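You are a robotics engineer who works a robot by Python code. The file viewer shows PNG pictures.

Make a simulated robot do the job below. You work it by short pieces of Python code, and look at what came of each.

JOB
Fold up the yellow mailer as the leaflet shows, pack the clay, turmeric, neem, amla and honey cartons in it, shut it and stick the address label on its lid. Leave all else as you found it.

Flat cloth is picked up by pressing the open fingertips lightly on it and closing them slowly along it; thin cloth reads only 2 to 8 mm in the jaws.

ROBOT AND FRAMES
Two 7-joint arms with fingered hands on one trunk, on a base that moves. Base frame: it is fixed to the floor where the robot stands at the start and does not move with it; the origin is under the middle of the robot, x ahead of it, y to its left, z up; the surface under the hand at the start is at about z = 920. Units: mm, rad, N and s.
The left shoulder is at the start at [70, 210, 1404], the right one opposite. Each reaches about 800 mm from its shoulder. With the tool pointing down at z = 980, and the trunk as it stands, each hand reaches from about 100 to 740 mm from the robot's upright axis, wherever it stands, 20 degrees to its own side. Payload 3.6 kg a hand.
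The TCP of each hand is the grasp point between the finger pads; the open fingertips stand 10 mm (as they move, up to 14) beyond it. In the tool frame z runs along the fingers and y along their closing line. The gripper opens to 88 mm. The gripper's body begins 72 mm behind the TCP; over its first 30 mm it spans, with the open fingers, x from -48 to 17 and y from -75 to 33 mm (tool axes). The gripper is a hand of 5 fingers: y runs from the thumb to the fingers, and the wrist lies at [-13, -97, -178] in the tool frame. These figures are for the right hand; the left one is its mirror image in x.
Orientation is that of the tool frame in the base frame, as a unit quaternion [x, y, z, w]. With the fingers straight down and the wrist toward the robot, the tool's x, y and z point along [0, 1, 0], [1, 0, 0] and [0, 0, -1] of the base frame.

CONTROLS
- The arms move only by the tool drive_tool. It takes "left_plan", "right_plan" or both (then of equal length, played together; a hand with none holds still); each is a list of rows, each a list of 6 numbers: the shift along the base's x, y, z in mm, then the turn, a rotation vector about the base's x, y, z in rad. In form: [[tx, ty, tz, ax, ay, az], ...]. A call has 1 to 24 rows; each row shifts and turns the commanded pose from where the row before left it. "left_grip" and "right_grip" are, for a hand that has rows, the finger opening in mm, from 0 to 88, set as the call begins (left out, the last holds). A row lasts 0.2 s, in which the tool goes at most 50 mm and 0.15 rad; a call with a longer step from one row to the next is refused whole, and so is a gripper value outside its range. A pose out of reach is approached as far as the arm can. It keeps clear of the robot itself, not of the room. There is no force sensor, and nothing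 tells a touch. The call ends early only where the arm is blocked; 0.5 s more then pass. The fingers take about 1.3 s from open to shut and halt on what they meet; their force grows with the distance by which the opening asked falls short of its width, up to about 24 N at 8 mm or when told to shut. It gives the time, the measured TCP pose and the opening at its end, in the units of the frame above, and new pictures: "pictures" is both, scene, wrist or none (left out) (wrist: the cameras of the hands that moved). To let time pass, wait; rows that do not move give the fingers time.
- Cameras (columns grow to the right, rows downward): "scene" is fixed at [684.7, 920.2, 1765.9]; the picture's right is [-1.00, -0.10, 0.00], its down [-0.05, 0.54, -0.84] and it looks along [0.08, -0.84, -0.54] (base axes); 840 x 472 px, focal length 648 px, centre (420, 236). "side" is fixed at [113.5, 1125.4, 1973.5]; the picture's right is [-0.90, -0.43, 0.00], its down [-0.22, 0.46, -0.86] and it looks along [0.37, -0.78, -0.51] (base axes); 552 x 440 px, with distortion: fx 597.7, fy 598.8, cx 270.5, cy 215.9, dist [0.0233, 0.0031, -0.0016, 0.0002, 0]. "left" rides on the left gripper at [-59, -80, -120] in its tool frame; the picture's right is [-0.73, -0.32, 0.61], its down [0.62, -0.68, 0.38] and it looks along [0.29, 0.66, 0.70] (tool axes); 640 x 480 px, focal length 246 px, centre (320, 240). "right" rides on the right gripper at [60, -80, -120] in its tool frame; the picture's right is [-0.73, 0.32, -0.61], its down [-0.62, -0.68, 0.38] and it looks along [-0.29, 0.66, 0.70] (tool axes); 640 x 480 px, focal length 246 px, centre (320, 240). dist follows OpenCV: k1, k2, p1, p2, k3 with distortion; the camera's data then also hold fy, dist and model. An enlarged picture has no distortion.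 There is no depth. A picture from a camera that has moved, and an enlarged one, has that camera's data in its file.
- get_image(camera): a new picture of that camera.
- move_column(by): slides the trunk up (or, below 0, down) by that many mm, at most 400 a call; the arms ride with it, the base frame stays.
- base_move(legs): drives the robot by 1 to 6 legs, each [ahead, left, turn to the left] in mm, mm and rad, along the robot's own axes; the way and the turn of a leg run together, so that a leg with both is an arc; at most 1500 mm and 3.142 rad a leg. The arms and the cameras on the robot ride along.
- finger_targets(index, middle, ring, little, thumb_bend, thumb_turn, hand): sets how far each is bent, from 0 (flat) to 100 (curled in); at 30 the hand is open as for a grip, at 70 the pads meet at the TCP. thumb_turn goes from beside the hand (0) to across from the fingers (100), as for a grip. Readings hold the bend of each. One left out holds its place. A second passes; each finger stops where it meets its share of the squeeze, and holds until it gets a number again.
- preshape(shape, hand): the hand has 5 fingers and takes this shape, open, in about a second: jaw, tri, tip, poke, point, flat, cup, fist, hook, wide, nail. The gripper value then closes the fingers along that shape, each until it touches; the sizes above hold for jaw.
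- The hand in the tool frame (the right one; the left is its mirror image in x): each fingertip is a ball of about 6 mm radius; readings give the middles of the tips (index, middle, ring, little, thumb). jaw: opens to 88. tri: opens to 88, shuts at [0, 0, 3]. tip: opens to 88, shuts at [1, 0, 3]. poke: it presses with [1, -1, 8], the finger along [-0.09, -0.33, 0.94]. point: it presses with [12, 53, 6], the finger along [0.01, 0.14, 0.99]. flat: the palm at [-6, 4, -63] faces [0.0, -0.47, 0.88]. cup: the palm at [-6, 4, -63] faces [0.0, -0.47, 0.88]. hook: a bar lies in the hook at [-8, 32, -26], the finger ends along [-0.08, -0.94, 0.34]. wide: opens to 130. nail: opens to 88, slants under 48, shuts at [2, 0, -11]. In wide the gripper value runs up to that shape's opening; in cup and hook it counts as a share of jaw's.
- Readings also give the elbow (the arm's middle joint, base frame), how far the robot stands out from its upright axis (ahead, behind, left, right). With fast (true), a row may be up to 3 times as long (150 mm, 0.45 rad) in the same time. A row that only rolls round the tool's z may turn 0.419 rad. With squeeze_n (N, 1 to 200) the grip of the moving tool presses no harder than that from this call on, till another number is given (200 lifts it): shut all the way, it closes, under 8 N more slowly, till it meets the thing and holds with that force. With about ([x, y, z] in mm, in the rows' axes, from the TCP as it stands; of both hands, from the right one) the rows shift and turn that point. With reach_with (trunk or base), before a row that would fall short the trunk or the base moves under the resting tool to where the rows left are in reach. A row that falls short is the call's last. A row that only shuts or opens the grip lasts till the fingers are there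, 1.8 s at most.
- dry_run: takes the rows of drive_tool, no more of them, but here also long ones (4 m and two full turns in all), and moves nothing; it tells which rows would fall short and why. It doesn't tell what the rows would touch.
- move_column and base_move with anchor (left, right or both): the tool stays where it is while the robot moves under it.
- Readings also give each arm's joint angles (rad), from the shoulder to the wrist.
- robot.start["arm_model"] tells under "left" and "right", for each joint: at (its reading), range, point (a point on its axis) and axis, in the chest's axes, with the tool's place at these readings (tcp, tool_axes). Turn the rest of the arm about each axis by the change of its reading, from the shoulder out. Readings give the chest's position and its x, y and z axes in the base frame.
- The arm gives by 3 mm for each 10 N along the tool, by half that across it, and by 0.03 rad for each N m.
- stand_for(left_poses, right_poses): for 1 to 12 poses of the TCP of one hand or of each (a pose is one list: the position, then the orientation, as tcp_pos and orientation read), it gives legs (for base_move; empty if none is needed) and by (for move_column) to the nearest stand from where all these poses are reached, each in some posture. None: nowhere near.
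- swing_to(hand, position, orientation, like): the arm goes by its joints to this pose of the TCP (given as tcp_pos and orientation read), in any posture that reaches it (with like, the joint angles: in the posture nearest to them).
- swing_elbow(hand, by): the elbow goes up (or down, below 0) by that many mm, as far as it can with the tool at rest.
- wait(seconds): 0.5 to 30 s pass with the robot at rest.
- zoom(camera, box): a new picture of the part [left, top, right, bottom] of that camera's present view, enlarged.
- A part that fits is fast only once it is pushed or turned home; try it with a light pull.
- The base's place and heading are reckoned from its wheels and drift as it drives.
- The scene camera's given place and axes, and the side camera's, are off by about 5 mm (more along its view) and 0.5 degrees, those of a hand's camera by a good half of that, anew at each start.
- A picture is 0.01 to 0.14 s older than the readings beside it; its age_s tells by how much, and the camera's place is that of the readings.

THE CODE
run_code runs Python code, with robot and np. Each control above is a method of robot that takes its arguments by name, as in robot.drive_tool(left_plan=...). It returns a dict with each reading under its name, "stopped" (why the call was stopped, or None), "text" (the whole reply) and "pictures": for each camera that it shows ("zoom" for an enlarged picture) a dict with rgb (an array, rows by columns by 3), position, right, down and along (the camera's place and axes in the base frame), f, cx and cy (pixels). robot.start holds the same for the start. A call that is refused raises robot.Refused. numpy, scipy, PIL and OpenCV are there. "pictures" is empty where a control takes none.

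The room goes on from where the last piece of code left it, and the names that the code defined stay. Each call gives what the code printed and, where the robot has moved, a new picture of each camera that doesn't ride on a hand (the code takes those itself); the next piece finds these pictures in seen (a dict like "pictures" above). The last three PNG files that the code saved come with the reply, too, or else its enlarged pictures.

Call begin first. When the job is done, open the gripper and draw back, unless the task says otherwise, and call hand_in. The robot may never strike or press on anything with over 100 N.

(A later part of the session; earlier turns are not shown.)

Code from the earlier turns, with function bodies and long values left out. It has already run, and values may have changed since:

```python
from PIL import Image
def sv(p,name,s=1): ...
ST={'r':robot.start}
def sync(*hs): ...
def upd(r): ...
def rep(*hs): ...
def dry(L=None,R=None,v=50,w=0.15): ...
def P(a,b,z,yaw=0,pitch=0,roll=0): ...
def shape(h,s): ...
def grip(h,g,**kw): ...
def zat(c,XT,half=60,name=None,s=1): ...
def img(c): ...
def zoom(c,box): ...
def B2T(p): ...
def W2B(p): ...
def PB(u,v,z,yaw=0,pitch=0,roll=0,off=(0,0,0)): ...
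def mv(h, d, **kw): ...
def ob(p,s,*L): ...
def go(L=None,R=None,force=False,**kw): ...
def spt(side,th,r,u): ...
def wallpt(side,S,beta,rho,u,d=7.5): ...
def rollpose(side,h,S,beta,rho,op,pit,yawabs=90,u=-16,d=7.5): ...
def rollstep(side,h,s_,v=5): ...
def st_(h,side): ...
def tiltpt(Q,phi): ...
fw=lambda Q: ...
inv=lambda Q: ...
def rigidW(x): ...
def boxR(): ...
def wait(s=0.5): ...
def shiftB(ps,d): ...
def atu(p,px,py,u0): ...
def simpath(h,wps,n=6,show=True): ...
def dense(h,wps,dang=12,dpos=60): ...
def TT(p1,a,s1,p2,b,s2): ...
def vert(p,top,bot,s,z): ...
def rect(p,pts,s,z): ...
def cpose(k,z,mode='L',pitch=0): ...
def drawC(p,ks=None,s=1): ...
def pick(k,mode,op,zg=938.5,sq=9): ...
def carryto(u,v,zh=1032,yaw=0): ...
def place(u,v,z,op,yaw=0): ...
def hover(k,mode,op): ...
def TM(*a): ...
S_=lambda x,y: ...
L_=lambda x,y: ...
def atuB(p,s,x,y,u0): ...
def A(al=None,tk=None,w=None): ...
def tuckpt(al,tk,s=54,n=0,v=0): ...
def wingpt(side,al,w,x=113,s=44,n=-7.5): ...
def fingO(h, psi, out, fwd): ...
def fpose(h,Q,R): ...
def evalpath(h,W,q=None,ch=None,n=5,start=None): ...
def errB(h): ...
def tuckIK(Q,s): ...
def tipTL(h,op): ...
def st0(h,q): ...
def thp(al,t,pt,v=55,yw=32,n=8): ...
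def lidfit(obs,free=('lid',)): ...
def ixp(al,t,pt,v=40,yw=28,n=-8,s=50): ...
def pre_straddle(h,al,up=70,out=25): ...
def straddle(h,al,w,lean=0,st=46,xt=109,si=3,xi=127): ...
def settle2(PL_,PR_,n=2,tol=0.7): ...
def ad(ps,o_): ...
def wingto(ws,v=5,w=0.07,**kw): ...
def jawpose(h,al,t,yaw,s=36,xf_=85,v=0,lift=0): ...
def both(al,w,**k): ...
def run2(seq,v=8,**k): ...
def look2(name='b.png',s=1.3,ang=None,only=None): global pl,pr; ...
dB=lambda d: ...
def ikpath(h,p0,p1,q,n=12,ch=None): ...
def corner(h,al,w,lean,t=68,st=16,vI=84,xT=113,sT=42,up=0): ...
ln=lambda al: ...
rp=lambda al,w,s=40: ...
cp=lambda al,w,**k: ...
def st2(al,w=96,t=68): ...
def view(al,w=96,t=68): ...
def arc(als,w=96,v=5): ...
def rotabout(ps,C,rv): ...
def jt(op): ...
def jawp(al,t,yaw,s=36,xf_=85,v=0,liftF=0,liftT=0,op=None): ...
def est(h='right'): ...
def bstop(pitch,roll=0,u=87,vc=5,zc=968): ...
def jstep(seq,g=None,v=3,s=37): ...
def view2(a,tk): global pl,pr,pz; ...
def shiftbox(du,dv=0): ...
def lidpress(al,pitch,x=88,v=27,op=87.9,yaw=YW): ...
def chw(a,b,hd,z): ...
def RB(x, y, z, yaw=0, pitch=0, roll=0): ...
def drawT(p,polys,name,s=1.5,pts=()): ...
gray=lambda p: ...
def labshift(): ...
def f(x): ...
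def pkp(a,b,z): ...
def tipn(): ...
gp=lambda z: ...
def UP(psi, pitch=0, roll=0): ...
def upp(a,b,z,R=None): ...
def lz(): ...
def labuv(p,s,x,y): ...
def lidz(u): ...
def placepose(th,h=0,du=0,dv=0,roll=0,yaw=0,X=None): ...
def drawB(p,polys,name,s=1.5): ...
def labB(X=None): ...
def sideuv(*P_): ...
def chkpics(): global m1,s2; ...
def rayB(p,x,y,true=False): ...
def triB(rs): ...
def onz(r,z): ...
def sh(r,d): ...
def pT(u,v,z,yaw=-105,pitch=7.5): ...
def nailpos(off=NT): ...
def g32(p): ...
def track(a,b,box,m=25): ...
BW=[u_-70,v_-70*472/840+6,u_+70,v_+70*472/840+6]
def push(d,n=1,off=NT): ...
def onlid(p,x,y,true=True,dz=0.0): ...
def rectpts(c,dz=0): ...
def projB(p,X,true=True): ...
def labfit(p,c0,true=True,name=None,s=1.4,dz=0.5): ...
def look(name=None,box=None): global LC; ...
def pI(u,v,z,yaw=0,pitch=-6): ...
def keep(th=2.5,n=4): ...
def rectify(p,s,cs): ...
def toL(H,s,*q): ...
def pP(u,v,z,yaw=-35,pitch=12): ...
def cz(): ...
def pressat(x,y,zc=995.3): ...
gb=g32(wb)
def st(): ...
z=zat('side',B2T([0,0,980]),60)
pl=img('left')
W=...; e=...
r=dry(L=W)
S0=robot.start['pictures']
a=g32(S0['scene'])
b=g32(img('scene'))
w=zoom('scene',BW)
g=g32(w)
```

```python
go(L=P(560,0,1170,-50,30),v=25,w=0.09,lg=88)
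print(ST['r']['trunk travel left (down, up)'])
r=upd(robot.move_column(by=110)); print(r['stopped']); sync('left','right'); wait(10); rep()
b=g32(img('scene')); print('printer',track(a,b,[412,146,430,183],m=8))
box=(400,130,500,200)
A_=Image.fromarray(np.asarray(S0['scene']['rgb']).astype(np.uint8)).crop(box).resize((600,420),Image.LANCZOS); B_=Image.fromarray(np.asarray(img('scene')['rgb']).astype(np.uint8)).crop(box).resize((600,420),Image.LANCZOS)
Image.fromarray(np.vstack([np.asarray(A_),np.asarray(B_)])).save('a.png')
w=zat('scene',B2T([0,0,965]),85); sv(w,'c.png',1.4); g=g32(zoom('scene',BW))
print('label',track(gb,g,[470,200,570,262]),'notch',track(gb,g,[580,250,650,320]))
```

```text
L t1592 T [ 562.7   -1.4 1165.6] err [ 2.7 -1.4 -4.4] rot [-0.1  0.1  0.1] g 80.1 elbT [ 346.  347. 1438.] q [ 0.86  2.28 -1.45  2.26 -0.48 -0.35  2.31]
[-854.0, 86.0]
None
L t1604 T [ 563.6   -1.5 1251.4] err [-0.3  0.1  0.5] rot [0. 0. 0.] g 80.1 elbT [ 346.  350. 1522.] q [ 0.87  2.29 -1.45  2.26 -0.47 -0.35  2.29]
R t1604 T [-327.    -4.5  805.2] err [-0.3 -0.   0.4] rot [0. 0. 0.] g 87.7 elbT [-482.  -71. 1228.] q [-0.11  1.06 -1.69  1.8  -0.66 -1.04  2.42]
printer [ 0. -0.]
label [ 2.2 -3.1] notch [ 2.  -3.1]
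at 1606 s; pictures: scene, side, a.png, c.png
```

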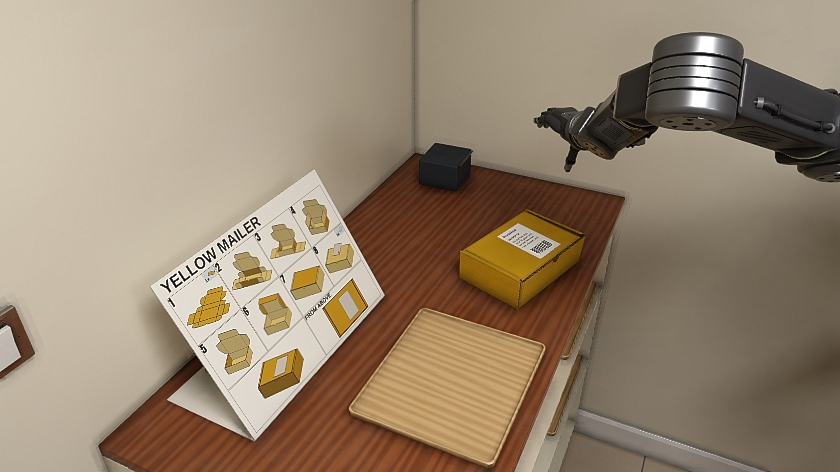

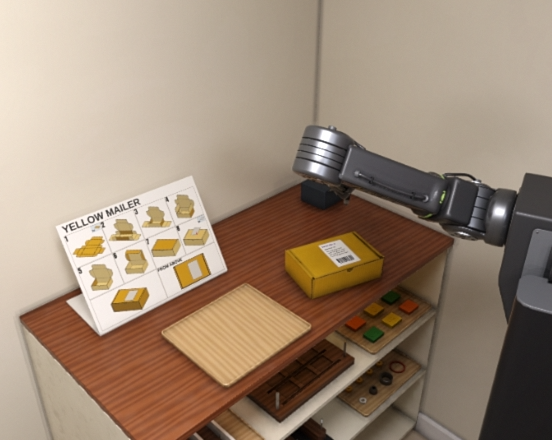

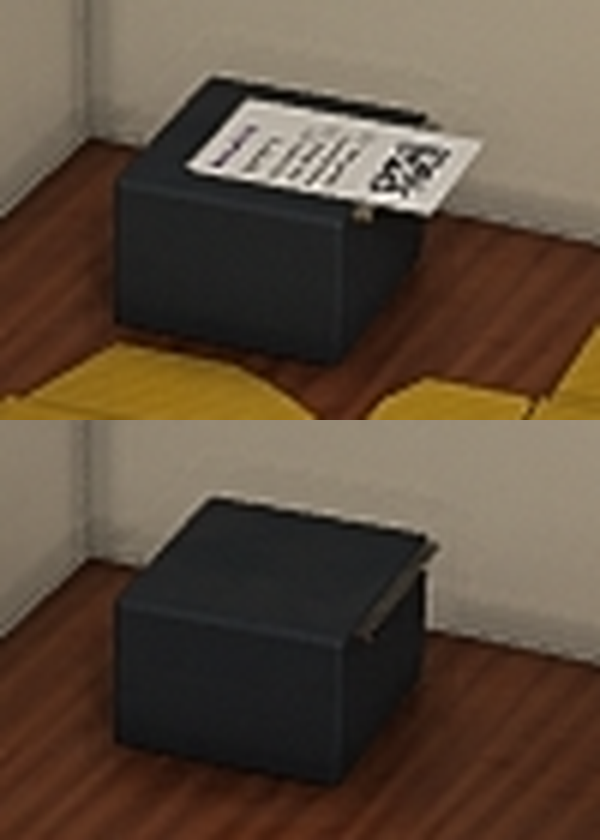

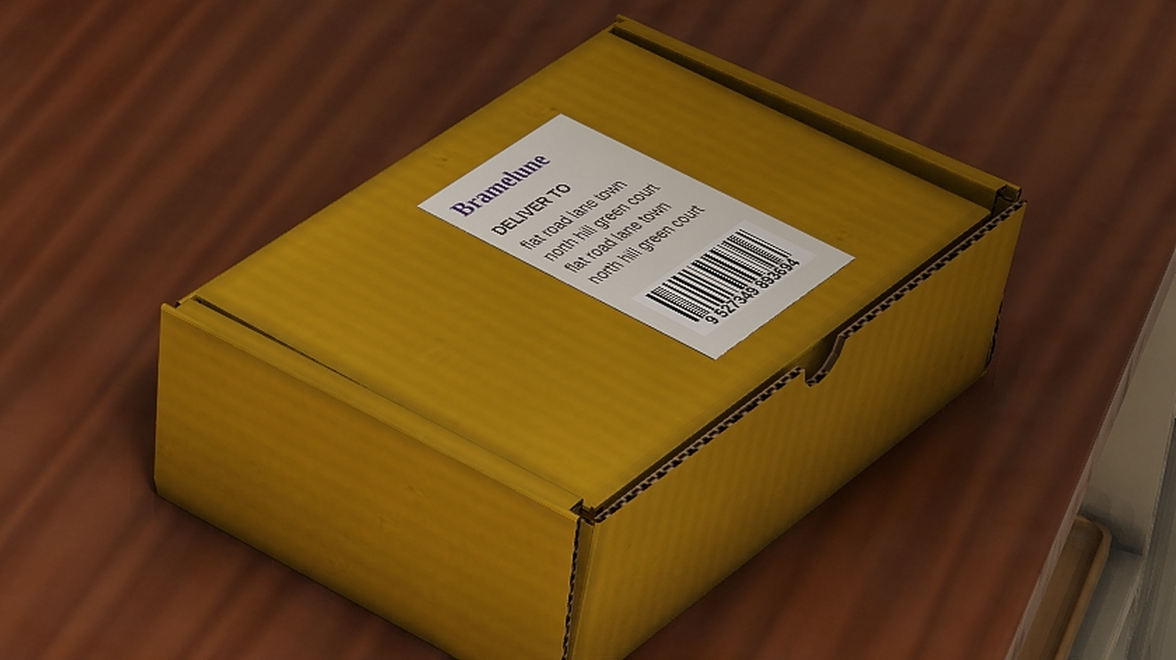

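```python
print(ST['r']['left_bend'],np.round(ST['r']['left_fingertips'],0))
shape('left','flat'); wait(0.5); shape('left','jaw'); grip('left',88); wait(1)
print(ST['r']['left_grip_width'],ST['r']['left_bend'],ST['r']['right_grip_width'])
sv(img('left'),'a.png',1.3)
```

```text
[31.0, 30.0, 30.0, 30.0, 35.0, 97.0] [[ -5.  49.   2.]
 [  8.  50.   3.]
 [ 23.  50.   1.]
 [ 37.  49. -16.]
 [ -0. -51.   1.]]
86.5 [30.0, 30.0, 30.0, 30.0, 30.0, 97.0] 87.7
at 1612 s; pictures: scene, side, a.png
```

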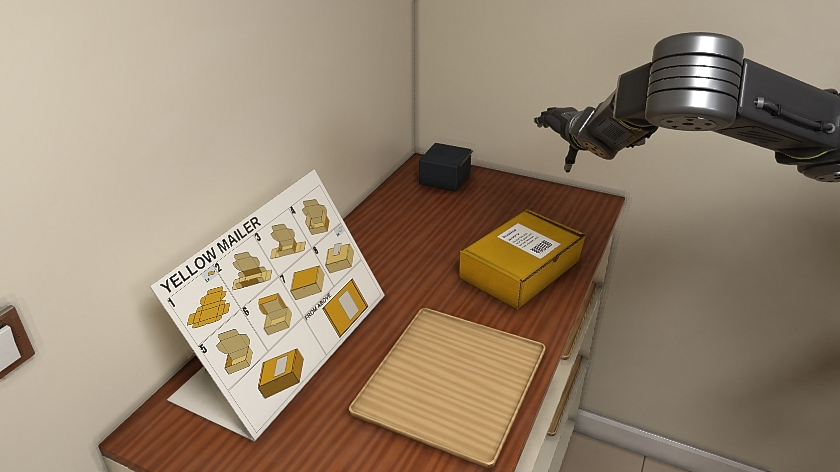

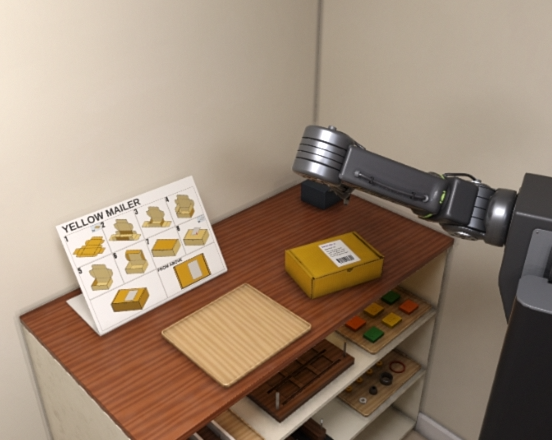

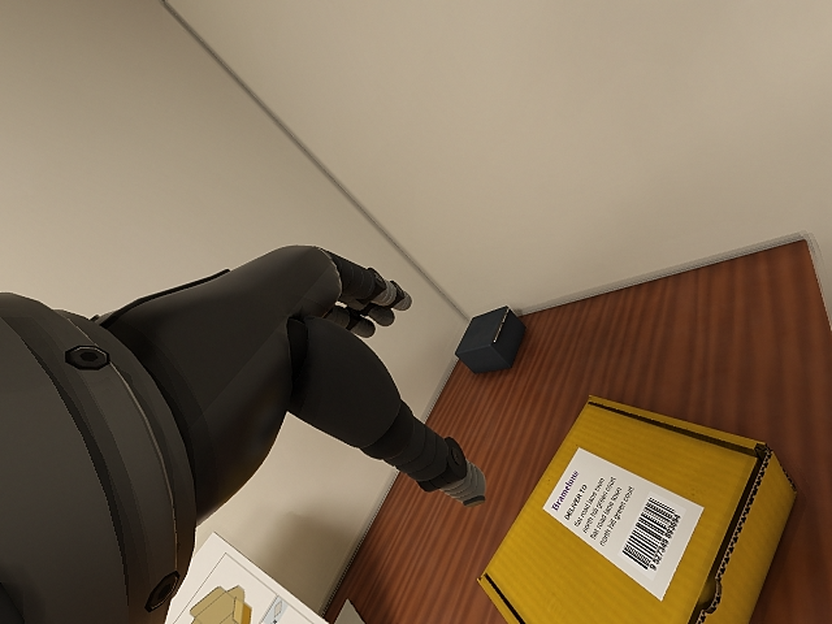

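Request:
hand_in()

```text
Handed in.
```

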